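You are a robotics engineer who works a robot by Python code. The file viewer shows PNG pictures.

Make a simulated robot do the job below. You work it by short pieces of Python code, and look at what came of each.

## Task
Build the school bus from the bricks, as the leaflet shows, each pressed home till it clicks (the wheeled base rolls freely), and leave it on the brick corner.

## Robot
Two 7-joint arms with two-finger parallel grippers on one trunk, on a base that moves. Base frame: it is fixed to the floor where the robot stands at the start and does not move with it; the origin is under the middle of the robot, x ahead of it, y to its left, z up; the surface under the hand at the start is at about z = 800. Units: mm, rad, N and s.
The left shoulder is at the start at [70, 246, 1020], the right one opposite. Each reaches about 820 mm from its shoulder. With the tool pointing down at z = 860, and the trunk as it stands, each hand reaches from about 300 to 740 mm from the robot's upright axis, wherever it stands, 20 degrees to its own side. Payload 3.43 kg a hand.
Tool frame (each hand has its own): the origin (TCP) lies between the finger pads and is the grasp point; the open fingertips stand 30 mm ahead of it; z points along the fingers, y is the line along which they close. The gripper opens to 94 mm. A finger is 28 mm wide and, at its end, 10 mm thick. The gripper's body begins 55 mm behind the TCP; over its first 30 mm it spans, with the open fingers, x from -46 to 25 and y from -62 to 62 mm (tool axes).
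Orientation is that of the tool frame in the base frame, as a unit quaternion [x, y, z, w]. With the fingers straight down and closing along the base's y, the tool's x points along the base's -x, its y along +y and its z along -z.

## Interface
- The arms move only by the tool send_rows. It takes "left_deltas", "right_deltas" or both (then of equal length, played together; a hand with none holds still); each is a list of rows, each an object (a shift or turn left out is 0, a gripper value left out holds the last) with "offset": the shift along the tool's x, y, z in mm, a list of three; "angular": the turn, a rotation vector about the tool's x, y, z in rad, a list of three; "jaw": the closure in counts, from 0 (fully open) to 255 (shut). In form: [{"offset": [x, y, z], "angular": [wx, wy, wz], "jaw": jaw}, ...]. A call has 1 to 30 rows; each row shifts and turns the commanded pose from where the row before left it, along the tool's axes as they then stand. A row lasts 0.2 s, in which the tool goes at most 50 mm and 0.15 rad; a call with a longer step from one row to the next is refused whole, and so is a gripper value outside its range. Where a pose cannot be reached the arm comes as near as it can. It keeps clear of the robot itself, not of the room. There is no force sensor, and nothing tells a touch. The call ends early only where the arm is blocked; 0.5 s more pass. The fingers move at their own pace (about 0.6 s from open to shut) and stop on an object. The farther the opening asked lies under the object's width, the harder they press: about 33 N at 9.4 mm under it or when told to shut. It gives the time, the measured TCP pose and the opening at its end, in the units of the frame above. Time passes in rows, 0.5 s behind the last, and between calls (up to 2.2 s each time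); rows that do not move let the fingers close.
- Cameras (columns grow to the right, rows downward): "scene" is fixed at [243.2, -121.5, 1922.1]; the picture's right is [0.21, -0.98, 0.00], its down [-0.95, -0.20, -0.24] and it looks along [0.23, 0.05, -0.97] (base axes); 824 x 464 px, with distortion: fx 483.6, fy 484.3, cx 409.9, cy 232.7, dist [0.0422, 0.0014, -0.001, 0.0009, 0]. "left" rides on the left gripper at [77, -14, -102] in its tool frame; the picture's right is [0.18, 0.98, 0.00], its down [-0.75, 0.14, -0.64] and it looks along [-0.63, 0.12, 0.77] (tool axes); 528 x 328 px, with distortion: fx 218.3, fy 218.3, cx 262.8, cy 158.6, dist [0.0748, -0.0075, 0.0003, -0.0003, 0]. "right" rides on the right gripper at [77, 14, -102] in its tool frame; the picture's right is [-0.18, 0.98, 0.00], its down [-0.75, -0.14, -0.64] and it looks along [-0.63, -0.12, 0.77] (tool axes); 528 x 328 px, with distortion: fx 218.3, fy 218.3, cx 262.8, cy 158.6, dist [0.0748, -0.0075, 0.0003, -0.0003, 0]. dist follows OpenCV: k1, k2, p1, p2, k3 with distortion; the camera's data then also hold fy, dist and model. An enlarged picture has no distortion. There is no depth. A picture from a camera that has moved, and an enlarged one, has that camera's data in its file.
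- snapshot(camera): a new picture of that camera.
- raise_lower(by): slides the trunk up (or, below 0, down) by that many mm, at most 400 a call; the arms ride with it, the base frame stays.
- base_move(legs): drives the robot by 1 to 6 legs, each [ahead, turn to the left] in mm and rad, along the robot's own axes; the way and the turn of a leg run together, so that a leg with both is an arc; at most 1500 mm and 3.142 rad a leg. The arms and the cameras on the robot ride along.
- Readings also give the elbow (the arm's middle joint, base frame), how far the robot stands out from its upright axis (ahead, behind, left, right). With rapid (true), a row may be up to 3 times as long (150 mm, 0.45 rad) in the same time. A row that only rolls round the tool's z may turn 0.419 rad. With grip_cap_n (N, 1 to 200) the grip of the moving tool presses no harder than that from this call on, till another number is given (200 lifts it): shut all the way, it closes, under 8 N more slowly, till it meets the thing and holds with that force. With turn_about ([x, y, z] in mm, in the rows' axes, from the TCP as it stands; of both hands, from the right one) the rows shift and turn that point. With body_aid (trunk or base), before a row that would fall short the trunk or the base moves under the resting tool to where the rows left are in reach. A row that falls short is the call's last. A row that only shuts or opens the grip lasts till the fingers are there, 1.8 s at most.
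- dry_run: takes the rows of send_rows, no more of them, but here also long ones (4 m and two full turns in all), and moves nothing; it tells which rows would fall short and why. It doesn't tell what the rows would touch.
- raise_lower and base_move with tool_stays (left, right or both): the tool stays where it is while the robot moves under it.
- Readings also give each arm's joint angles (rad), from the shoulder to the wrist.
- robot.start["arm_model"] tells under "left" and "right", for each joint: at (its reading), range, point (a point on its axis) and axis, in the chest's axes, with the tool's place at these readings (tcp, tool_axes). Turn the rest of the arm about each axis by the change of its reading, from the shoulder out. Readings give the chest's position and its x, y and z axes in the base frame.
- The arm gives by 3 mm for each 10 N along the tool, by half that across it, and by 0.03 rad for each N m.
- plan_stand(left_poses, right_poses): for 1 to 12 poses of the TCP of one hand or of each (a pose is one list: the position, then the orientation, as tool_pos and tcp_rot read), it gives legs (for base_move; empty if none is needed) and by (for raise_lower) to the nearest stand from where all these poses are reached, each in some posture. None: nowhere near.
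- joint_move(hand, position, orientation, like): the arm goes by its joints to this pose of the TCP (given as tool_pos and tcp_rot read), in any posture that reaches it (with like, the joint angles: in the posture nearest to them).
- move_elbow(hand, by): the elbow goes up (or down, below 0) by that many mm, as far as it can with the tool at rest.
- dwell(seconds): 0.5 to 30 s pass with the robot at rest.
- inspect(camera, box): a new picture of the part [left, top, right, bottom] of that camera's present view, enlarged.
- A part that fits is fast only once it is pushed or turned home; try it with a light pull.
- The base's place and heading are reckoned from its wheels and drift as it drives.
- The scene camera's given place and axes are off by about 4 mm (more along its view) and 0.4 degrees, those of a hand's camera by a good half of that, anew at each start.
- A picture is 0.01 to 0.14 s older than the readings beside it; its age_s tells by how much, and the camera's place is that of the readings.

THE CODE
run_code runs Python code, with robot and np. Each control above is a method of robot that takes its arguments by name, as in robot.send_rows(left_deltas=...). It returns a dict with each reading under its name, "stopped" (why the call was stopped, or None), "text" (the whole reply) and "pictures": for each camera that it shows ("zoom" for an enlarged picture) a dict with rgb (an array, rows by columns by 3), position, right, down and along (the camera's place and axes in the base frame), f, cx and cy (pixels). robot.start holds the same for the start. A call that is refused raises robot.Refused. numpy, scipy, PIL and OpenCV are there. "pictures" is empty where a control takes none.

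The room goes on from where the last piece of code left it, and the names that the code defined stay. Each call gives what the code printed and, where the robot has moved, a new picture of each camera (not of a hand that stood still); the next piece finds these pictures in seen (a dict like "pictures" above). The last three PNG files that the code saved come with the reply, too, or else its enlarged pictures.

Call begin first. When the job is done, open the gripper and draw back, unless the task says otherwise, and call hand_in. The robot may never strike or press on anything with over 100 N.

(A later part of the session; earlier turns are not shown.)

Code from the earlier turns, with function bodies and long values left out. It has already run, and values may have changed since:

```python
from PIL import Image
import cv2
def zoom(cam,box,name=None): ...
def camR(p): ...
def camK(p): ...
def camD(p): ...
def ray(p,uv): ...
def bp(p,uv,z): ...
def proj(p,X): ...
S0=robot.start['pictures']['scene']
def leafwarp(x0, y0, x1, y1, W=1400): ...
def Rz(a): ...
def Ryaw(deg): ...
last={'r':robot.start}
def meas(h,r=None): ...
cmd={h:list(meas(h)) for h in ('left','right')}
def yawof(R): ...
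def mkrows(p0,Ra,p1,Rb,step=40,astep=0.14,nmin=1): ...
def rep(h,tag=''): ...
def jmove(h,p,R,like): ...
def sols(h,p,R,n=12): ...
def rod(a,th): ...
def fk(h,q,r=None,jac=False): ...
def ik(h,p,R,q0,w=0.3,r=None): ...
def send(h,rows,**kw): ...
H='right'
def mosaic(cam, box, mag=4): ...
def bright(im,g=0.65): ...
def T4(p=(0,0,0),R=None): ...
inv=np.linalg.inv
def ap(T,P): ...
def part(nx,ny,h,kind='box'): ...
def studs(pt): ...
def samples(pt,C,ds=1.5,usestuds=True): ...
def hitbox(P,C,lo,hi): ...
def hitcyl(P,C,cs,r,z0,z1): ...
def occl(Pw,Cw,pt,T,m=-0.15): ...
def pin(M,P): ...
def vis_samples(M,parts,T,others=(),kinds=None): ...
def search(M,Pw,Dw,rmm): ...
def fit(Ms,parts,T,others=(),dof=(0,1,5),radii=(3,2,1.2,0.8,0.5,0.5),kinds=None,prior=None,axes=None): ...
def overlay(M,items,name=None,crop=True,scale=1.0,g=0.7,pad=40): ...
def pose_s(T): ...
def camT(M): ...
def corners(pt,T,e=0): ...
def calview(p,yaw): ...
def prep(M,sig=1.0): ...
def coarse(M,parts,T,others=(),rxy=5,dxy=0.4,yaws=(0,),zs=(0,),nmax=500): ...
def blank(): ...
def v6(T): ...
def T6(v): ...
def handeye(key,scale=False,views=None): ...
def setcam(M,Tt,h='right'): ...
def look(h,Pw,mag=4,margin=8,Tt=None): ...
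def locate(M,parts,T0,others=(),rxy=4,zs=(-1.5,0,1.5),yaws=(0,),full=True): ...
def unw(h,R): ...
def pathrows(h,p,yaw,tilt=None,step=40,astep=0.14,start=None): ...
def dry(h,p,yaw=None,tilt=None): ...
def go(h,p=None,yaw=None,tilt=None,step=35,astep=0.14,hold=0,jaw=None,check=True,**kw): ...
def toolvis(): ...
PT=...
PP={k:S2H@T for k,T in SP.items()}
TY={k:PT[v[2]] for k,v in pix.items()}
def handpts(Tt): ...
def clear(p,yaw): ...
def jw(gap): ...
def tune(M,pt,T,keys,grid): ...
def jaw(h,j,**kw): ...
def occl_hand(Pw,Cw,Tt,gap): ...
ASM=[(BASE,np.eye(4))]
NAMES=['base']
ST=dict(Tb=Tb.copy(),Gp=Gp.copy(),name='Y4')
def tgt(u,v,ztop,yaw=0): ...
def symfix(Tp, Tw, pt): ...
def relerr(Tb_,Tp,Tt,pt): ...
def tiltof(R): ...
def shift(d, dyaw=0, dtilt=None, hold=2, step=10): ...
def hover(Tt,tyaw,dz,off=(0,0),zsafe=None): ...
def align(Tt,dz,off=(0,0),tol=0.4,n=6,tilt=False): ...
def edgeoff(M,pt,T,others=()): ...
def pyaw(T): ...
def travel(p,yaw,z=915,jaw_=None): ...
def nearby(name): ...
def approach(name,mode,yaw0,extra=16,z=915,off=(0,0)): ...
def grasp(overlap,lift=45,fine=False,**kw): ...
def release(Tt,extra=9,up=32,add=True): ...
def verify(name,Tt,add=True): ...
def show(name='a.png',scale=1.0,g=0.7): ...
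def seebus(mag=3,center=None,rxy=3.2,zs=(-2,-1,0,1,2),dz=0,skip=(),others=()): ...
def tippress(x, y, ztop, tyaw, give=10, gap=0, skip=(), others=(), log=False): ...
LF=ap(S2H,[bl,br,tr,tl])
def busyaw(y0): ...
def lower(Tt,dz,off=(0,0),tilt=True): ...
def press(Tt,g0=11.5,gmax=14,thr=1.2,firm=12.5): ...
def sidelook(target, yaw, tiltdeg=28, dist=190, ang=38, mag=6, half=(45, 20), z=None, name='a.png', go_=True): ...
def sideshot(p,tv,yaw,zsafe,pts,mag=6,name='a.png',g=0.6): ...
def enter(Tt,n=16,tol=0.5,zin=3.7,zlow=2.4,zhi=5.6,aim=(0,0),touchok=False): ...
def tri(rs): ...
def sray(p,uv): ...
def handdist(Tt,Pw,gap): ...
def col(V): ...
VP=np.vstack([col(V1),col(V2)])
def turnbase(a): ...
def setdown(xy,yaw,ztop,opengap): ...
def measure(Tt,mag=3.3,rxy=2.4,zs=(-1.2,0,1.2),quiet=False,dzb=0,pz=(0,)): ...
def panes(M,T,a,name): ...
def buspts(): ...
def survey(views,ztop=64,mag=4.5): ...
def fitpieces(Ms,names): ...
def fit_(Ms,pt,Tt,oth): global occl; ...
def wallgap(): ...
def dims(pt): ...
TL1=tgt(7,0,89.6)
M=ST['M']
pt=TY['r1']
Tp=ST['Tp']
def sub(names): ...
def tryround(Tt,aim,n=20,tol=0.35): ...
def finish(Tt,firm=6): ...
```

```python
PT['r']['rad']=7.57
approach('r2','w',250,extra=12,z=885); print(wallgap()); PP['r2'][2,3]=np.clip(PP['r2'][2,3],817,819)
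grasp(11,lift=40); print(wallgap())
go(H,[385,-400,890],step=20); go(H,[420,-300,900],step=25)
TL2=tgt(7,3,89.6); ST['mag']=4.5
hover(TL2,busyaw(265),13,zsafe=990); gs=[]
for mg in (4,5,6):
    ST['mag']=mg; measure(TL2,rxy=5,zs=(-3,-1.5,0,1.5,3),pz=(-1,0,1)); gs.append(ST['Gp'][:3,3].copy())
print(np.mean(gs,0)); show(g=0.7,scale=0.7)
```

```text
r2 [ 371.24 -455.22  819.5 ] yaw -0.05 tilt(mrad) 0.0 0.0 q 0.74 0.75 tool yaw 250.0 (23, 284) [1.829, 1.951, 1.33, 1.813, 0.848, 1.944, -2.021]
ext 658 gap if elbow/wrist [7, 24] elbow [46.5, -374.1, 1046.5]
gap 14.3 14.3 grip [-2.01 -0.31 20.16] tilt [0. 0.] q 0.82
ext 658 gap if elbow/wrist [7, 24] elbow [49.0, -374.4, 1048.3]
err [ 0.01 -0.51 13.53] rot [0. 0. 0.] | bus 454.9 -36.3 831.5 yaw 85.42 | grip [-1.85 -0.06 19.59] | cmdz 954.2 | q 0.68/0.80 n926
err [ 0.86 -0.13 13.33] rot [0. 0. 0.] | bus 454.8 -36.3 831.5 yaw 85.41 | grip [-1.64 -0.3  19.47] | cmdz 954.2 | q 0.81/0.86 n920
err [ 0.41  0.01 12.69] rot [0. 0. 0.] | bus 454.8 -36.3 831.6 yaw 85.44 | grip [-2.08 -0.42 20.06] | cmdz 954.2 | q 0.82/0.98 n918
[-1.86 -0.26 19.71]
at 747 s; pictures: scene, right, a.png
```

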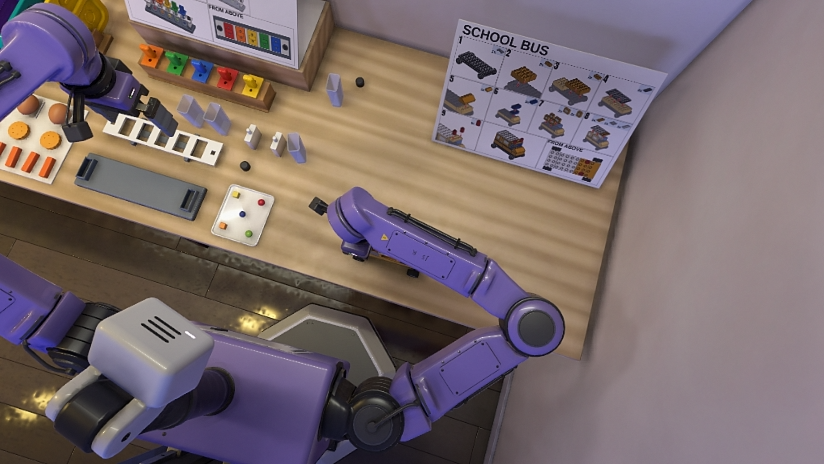

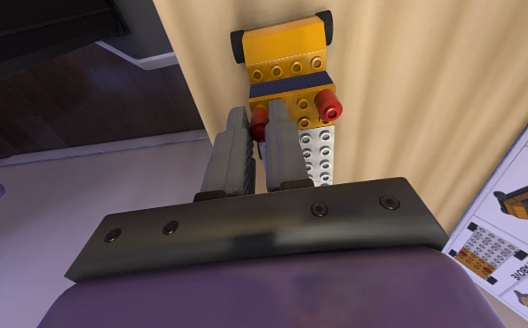

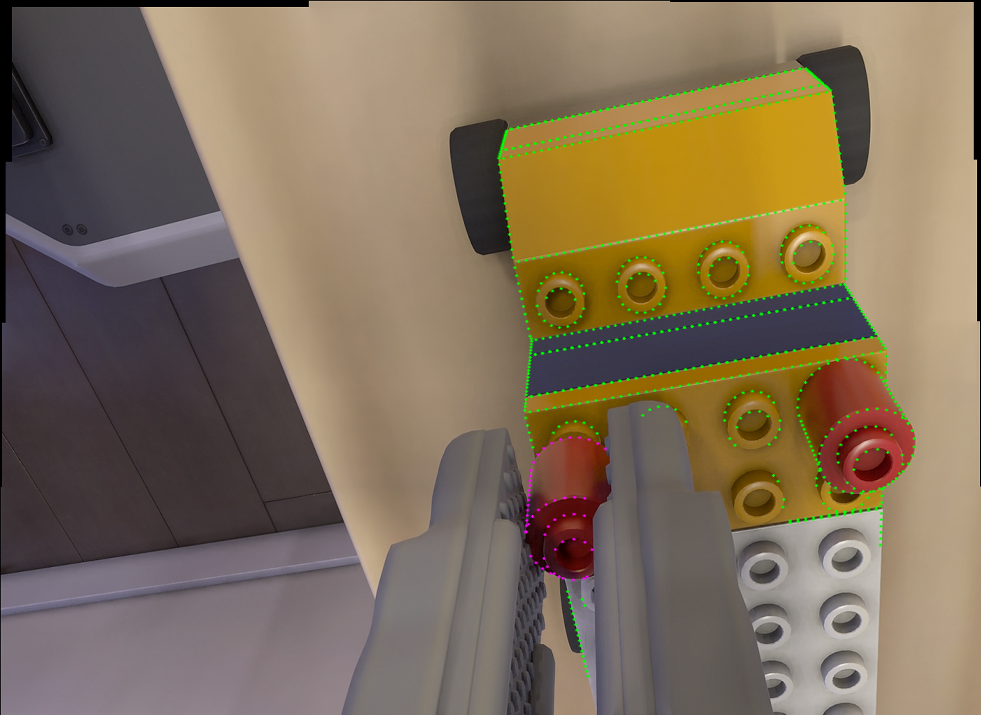

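```python
ST['Gp'][:3,3]=[-1.85,-0.17,19.7]; ST['lock']=True; ST['mag']=5
measure(TL2); lower(TL2,6.2,tilt=False)
print(tryround(TL2,np.array([-0.2,0])))
for i in range(3):
    shift([0,0,-1.8],step=2); b,_=measure(TL2,dzb=-1,zs=(-2,-1,0,1,2)); print('   give',ST['zfree']-ST['Tb'][2,3])
    if b[2]<1.4: break
blank()
```

```text
err [ 0.05 -0.3  13.22] rot [0. 0. 0.] | bus 454.9 -36.3 831.7 yaw 85.42 | grip [-1.85 -0.17 19.7 ] | cmdz 954.2 | q 0.77/1.00 n925
err [ 0.94 -0.21  7.48] rot [0. 0. 0.] | bus 454.6 -37.2 830.4 yaw 85.42 | grip [-1.85 -0.17 19.7 ] | cmdz 947.1 | q 0.79/1.00 n881
err [ 0.42 -0.64  4.82] rot [0. 0. 0.] | bus 453.9 -37.0 831.1 yaw 85.41 | grip [-1.85 -0.17 19.7 ] | cmdz 945.5 | q 0.81/1.00 n882
err [-0.38  0.48  5.83] rot [0. 0. 0.] | bus 454.6 -37.3 830.4 yaw 85.43 | grip [-1.85 -0.17 19.7 ] | cmdz 945.5 | q 0.79/1.00 n888
err [-0.34  0.3   5.06] rot [0. 0. 0.] | bus 454.8 -37.2 831.1 yaw 85.43 | grip [-1.85 -0.17 19.7 ] | cmdz 945.4 | q 0.80/1.00 n885
err [0.6  0.43 3.72] rot [0. 0. 0.] | bus 454.8 -38.2 830.8 yaw 85.44 | grip [-1.85 -0.17 19.7 ] | cmdz 943.8 | q 0.81/1.00 n876
True
err [1.15 0.47 3.58] rot [0. 0. 0.] | bus 454.7 -38.1 828.8 yaw 85.45 | grip [-1.85 -0.17 19.7 ] | cmdz 942.0 | q 0.82/1.00 n860
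   give 1.9309053995863223
err [1.16 0.49 3.59] rot [0. 0. 0.] | bus 454.7 -38.1 827.0 yaw 85.44 | grip [-1.85 -0.17 19.7 ] | cmdz 940.2 | q 0.83/1.00 n860
   give 3.748247051475232
err [1.15 0.51 3.58] rot [0. 0. 0.] | bus 454.6 -38.1 825.2 yaw 85.44 | grip [-1.85 -0.17 19.7 ] | cmdz 938.4 | q 0.84/1.00 n861
   give 5.561023563739013
at 754 s; pictures: scene, right, n.png
```

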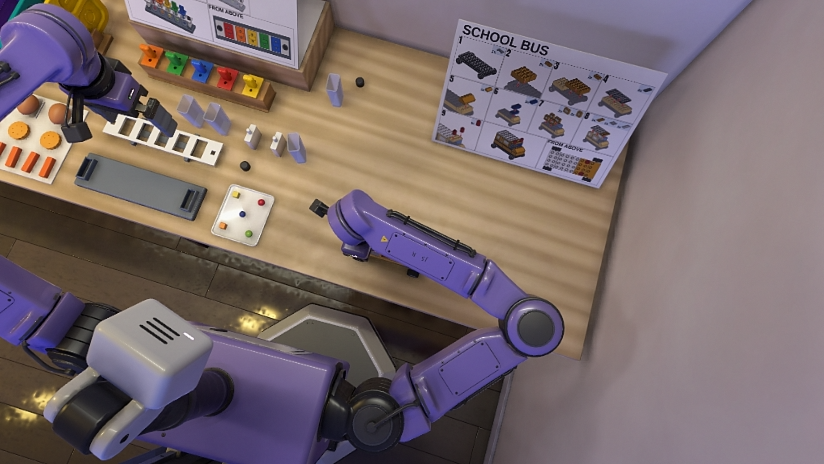

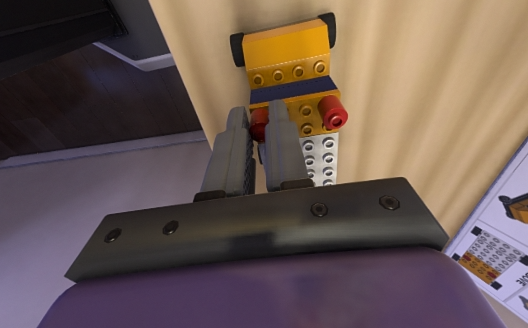

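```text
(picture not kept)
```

```python
shift([0,0,7],step=4); ST['Tb'][2,3]=ST['zfree']; ST['Gp'][:3,3]=[-1.45,-0.12,19.05]
measure(TL2,zs=(-2,-1,0,1,2))
for attempt in range(3):
    print(tryround(TL2,np.array([-0.2,0])))
    for i in range(3):
        shift([0,0,-1.6],step=2); b,_=measure(TL2,dzb=-1,zs=(-2,-1,0,1,2)); give=ST['zfree']-ST['Tb'][2,3]; print('   give',give)
        if b[2]<1.4 or (give>2.8 and b[2]>3.9): break
    if b[2]<3.5: break
    shift([0,0,give+1.5],step=4); ST['Tb'][2,3]=ST['zfree']; measure(TL2,zs=(-2,-1,0,1,2))
blank()
```

```text
err [1.79 0.3  6.09] rot [0. 0. 0.] | bus 454.8 -38.3 830.4 yaw 85.46 | grip [-1.45 -0.12 19.05] | cmdz 945.4 | q 0.79/1.00 n874
err [-0.65 -0.43  5.36] rot [0. 0. 0.] | bus 454.3 -38.1 831.1 yaw 85.43 | grip [-1.45 -0.12 19.05] | cmdz 945.1 | q 0.80/1.00 n889
err [ 0.52 -0.29  5.32] rot [0. 0. 0.] | bus 454.0 -38.9 831.1 yaw 85.43 | grip [-1.45 -0.12 19.05] | cmdz 945.1 | q 0.80/1.00 n881
err [-0.26  0.36  5.02] rot [0. 0. 0.] | bus 454.5 -38.1 831.2 yaw 85.45 | grip [-1.45 -0.12 19.05] | cmdz 945.1 | q 0.82/1.00 n886
err [-0.18  0.21  5.96] rot [0. 0. 0.] | bus 454.6 -38.1 830.2 yaw 85.44 | grip [-1.45 -0.12 19.05] | cmdz 945.1 | q 0.82/1.00 n886
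err [-0.18  0.07  3.99] rot [0. 0. 0.] | bus 454.4 -38.7 830.3 yaw 85.41 | grip [-1.45 -0.12 19.05] | cmdz 942.9 | q 0.81/1.00 n884
True
err [-0.17  0.06  3.47] rot [0. 0. 0.] | bus 454.4 -38.7 829.2 yaw 85.44 | grip [-1.45 -0.12 19.05] | cmdz 941.3 | q 0.80/1.00 n885
   give 1.4912921068168998
err [0.32 0.09 1.62] rot [0. 0. 0.] | bus 454.3 -38.7 829.2 yaw 85.43 | grip [-1.45 -0.12 19.05] | cmdz 939.7 | q 0.83/1.00 n871
   give 1.4987964499712234
err [-0.18  0.09  0.26] rot [0. 0. 0.] | bus 454.4 -38.8 829.2 yaw 85.43 | grip [-1.45 -0.12 19.05] | cmdz 938.1 | q 0.81/1.00 n874
   give 1.4875459408774532
at 760 s; pictures: scene, right, n.png
```

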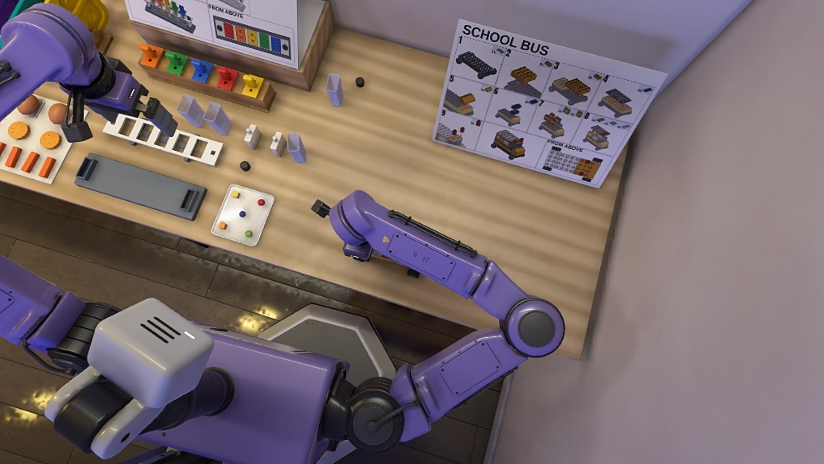

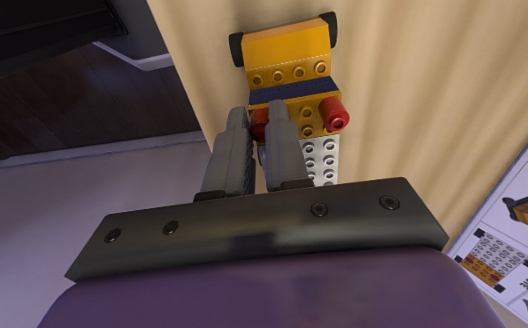

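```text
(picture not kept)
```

```python
finish(TL2); ST['lock']=False
jaw(H,jw(23)); go(H,cmd[H][0]+[0,0,35],step=12,hold=1)
ASM.append((TY['r2'],TL2)); NAMES.append('r2')
Ms=survey([(20,0,20,265),(-5,30,20,355),(-5,-30,20,175),(-35,0,20,85)],ztop=90,mag=5)
FP=fitpieces(Ms,['r1','r2','YP','W44','W24','w3a','w3b','w2a','w2b','B1','S'])
Image.fromarray(bright(Ms[1]['rgb'],0.6)[::-1,::-1]).save('a.png'); Image.fromarray(bright(Ms[2]['rgb'],0.6)[::-1,::-1]).save('b.png')
```

```text
err [-0.15  0.17  0.2 ] rot [0. 0. 0.] | bus 454.2 -38.9 824.7 yaw 85.50 | grip [-1.45 -0.12 19.05] | cmdz 933.6 | q 0.81/1.00 n873
give 5.932784046494248
265 [455.1  -38.74 832.95] yaw 85.58 tilt(mrad) -0.0 -1.6 0.88 1613
355 [454.86 -38.29 830.43] yaw 85.77 tilt(mrad) -3.4 -0.6 0.88 2564
175 [455.95 -38.49 830.27] yaw 85.28 tilt(mrad) -5.5 0.7 0.86 2393
85 [455.02 -38.93 830.96] yaw 85.47 tilt(mrad) -1.9 3.2 0.81 1635
r1   bottom [0.1  0.05 0.27] top [-0.01  0.31  0.27] rot [-14.  -6.  -0.] q 0.83 n301
r2   bottom [ 0.03 -0.1  -0.02] top [ 0.03  0.02 -0.02] rot [-6. -0. -0.] q 0.76 n249
YP   bottom [ 0.01  0.07 -0.01] top [-0.05  0.08 -0.02] rot [ -1. -10.  -2.] q 0.89 n973
W44  bottom [ 0.   -0.09 -0.04] top [-0.01 -0.08 -0.04] rot [-1. -2. -0.] q 0.91 n2169
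W24  bottom [-0.04  0.09  0.04] top [-0.05  0.1   0.04] rot [-0. -2.  2.] q 0.87 n951
w3a  bottom [ 0.05 -0.43  1.6 ] top [-0.05 -0.61  1.6 ] rot [ 5. -2.  0.] q 0.99 n144
w3b  bottom [-0.07 -0.05  0.  ] top [0.07 0.07 0.  ] rot [-3.  4. -1.] q 1.00 n50
w2a  bottom [ 0.05 -0.12  0.29] top [-0.    0.32  0.29] rot [-11.  -1.  -5.] q 0.82 n143
w2b  bottom [-0.8  -0.76 -1.22] top [-0.75 -0.63 -1.22] rot [-3.  1. -9.] q 0.56 n122
B1   bottom [-0.12  0.03  0.51] top [-0.14  0.11  0.51] rot [-4. -1. -0.] q 0.91 n177
S    bottom [ 0.03 -0.04 -0.3 ] top [-0.01  0.06 -0.3 ] rot [-5. -2. -0.] q 0.89 n513
at 780 s; pictures: scene, right, a.png, b.png
```

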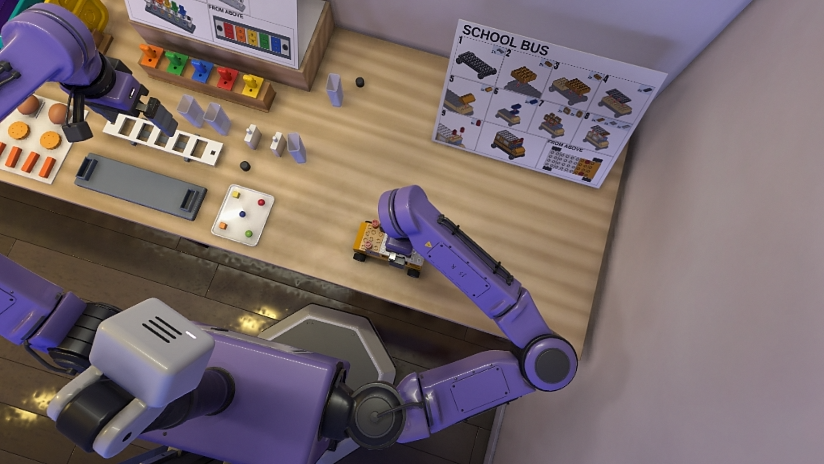

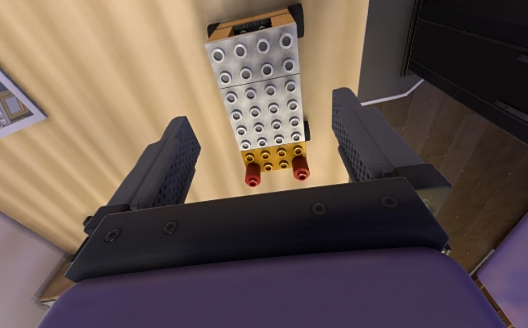

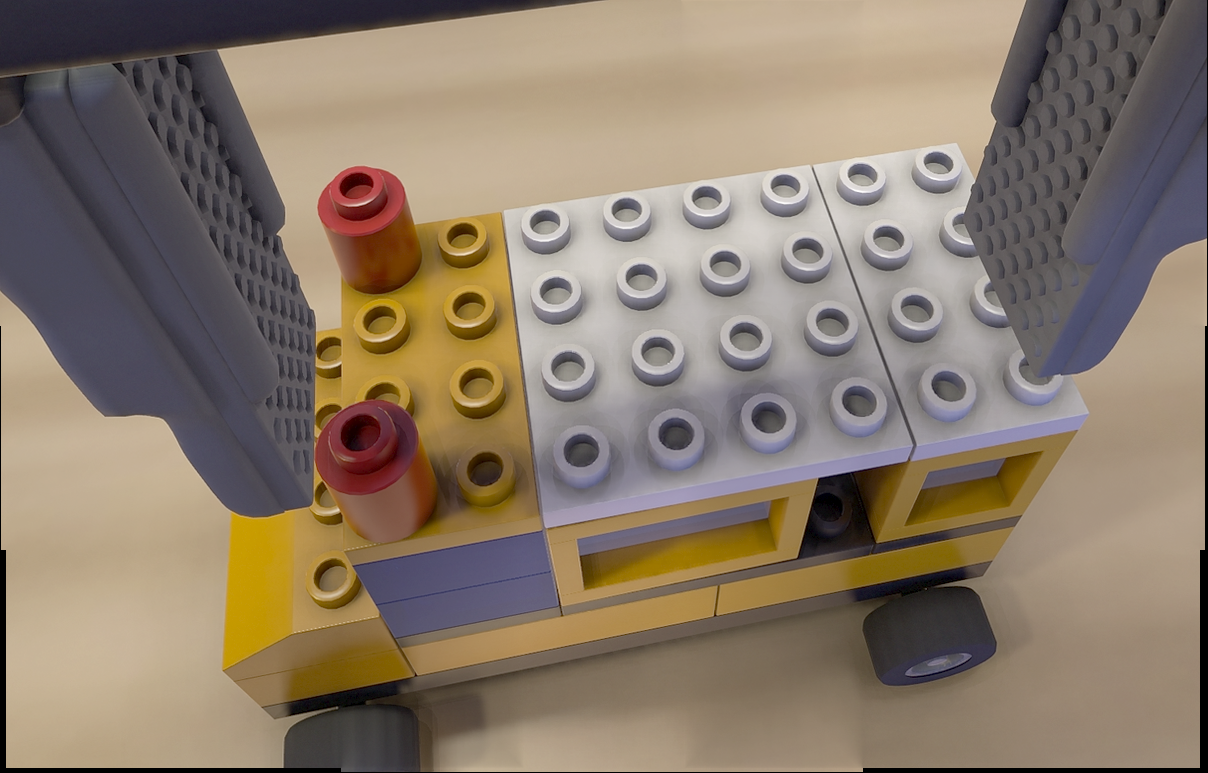

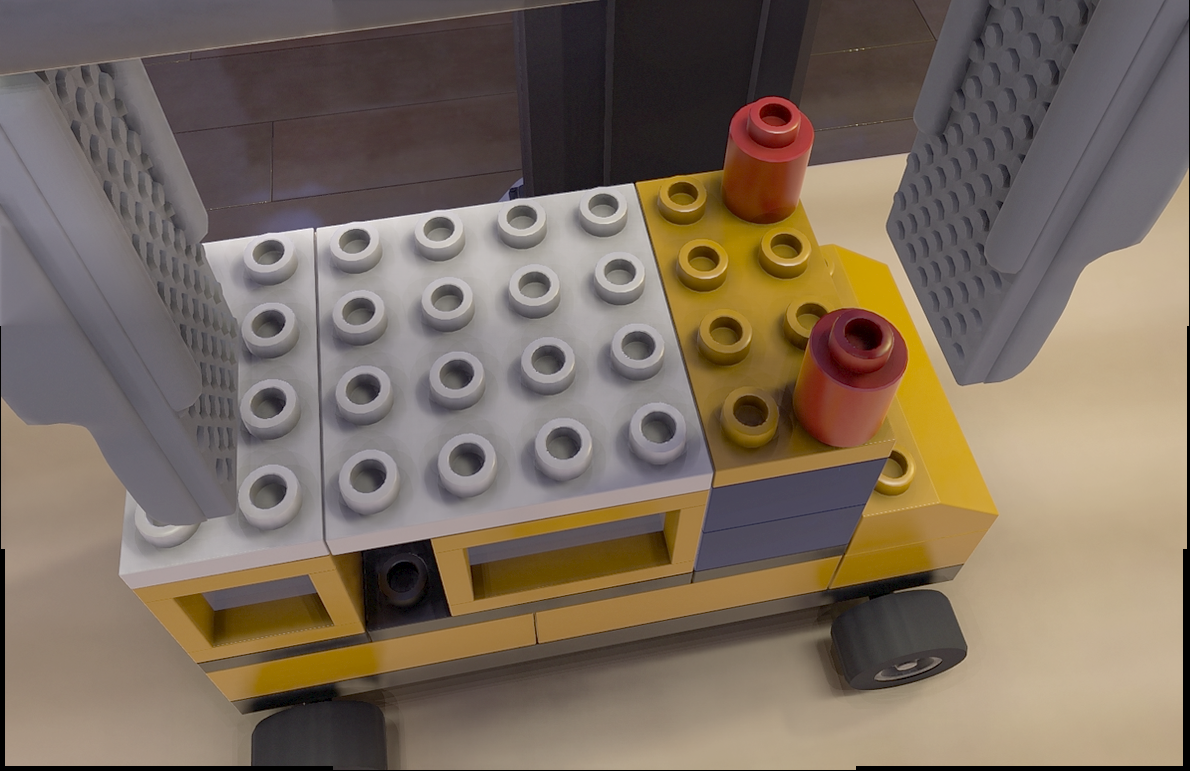

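```python
p,tv,Pw=sidelook([0,-32,35],busyaw(175),tiltdeg=33,dist=235,ang=30)
Rt=cv2.Rodrigues(tv)[0]@Ryaw(busyaw(175)); Tt=T4(p,Rt)
LP=np.array([LF[0]+(LF[1]-LF[0])*a+(LF[3]-LF[0])*b for a in np.linspace(0,1,30) for b in np.linspace(0,1,20)])
d=handdist(Tt,np.vstack([buspts(),VP,LP]),94); print(d, dry(H,[p[0],p[1],975],busyaw(175),tv))
if min(d)>25 and handpts(Tt)[:,2].min()>825:
    M=sideshot(p,tv,busyaw(175),975,[[x,-32,z] for x in(-84,84) for z in(-20,96)],mag=6)
    Image.fromarray(bright(M['rgb'],0.6)[::-1,::-1]).resize((int(M['rgb'].shape[1]*1.3),int(M['rgb'].shape[0]*1.3)),Image.BICUBIC).save('a.png')
```

```text
tcp [575.93 -56.14 928.51] lowest hand point 896.0 tips in bus frame [[50.0, -94.0, 80.0], [-66.0, -94.0, 80.0], [50.0, -117.0, 65.0], [-66.0, -117.0, 64.0]]
[109, 108, 144, 62, 74, 90, 62, 77, 98] every row is in reach
at 786 s; pictures: scene, right, a.png
```

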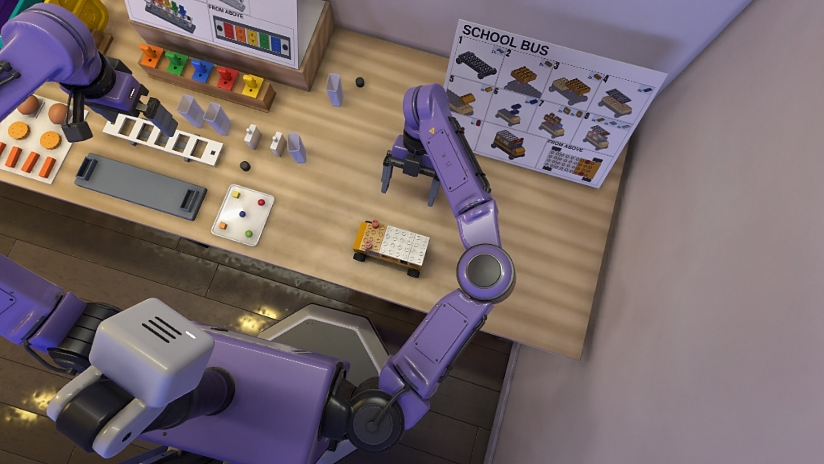

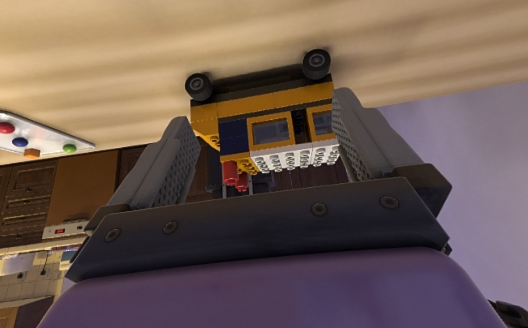

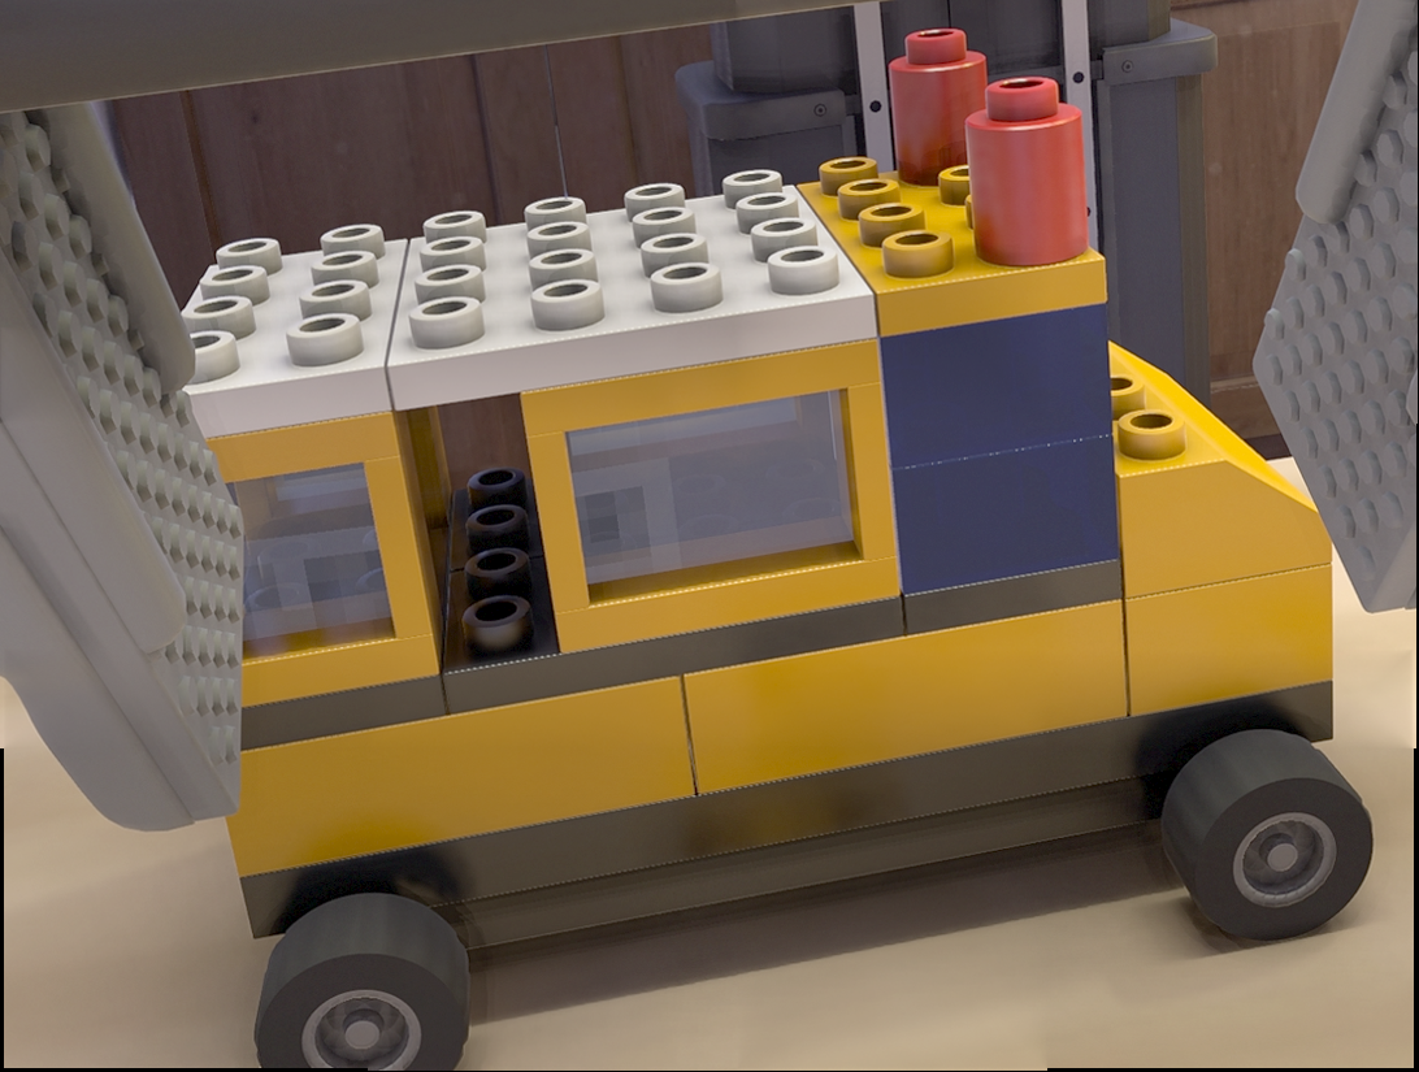

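```python
go(H,[p[0],p[1],985],step=20); go(H,[560,-260,1040],175,tilt=[0,0,0],jaw=0,hold=2); print(wallgap(),last['r']['right_finger_gap'],last['r']['left_finger_gap'])
r=robot.dwell(seconds=3); last['r']=r
Sn=robot.snapshot(camera='scene')['pictures']['scene']
Image.fromarray(np.vstack([S0['rgb'][:370,:690],Sn['rgb'][:370,:690]])).resize((1035,1110),Image.BICUBIC).save('a.png')
zoom('scene',[335,205,455,290],'b.png');
```

```text
ext 565 gap if elbow/wrist [111, 127] elbow [252.5, -351.9, 1144.6] 93.9 94.0
at 792 s; pictures: scene, right, a.png, b.png
```

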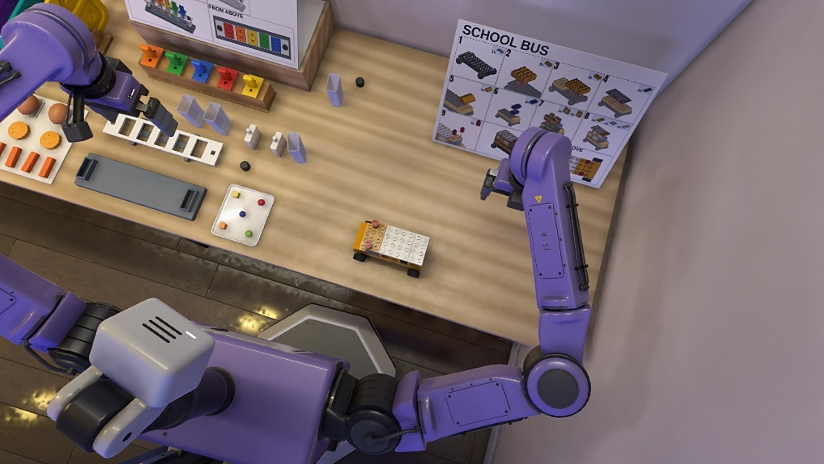

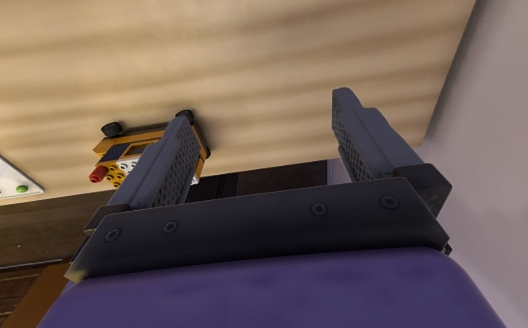

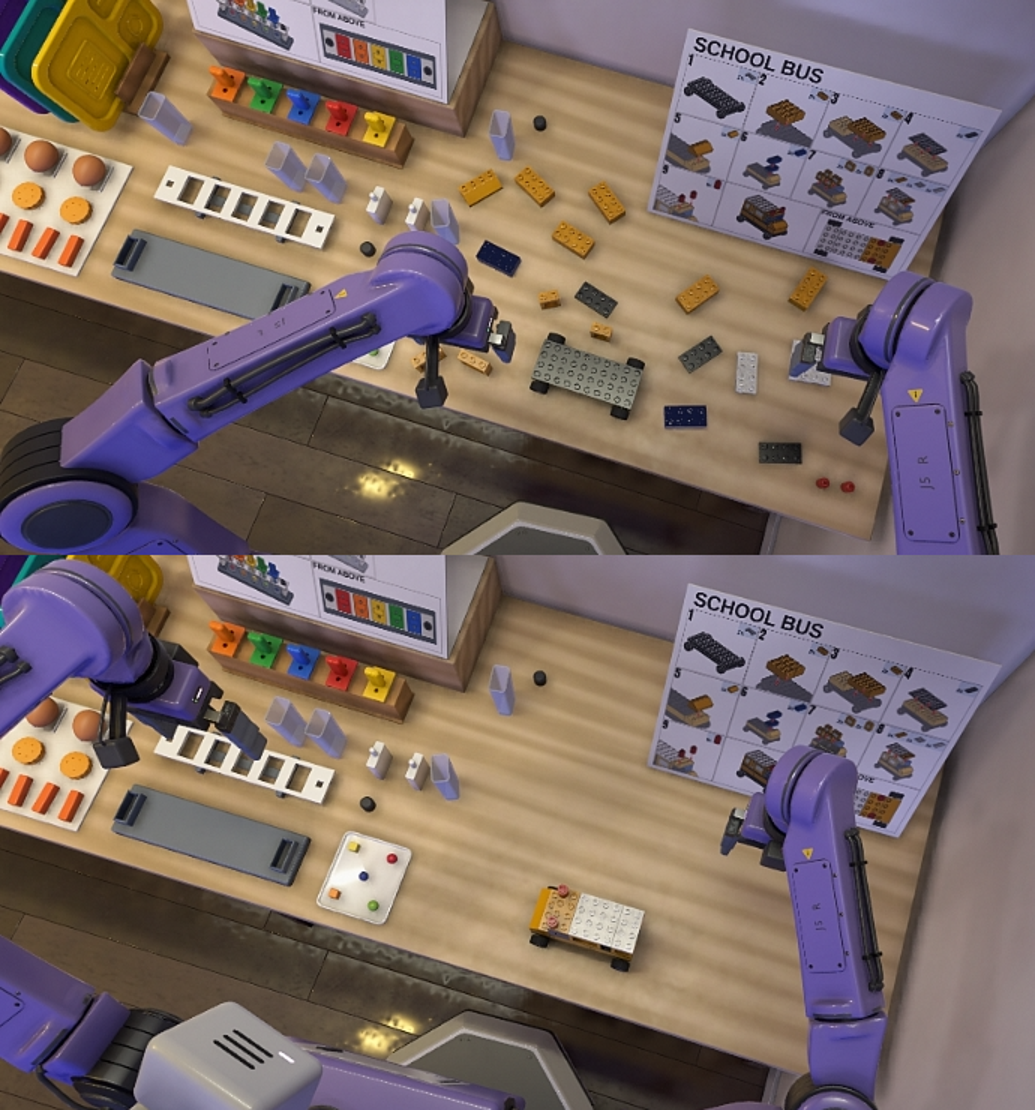

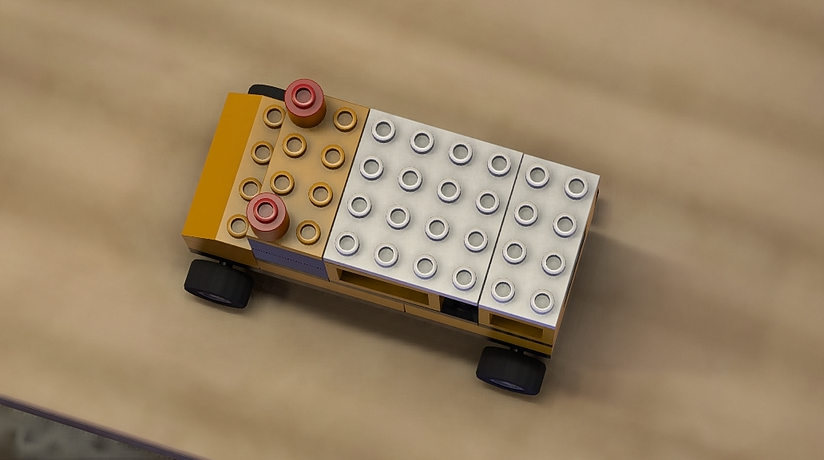

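Request:
hand_in()

```text
Handed in.
```

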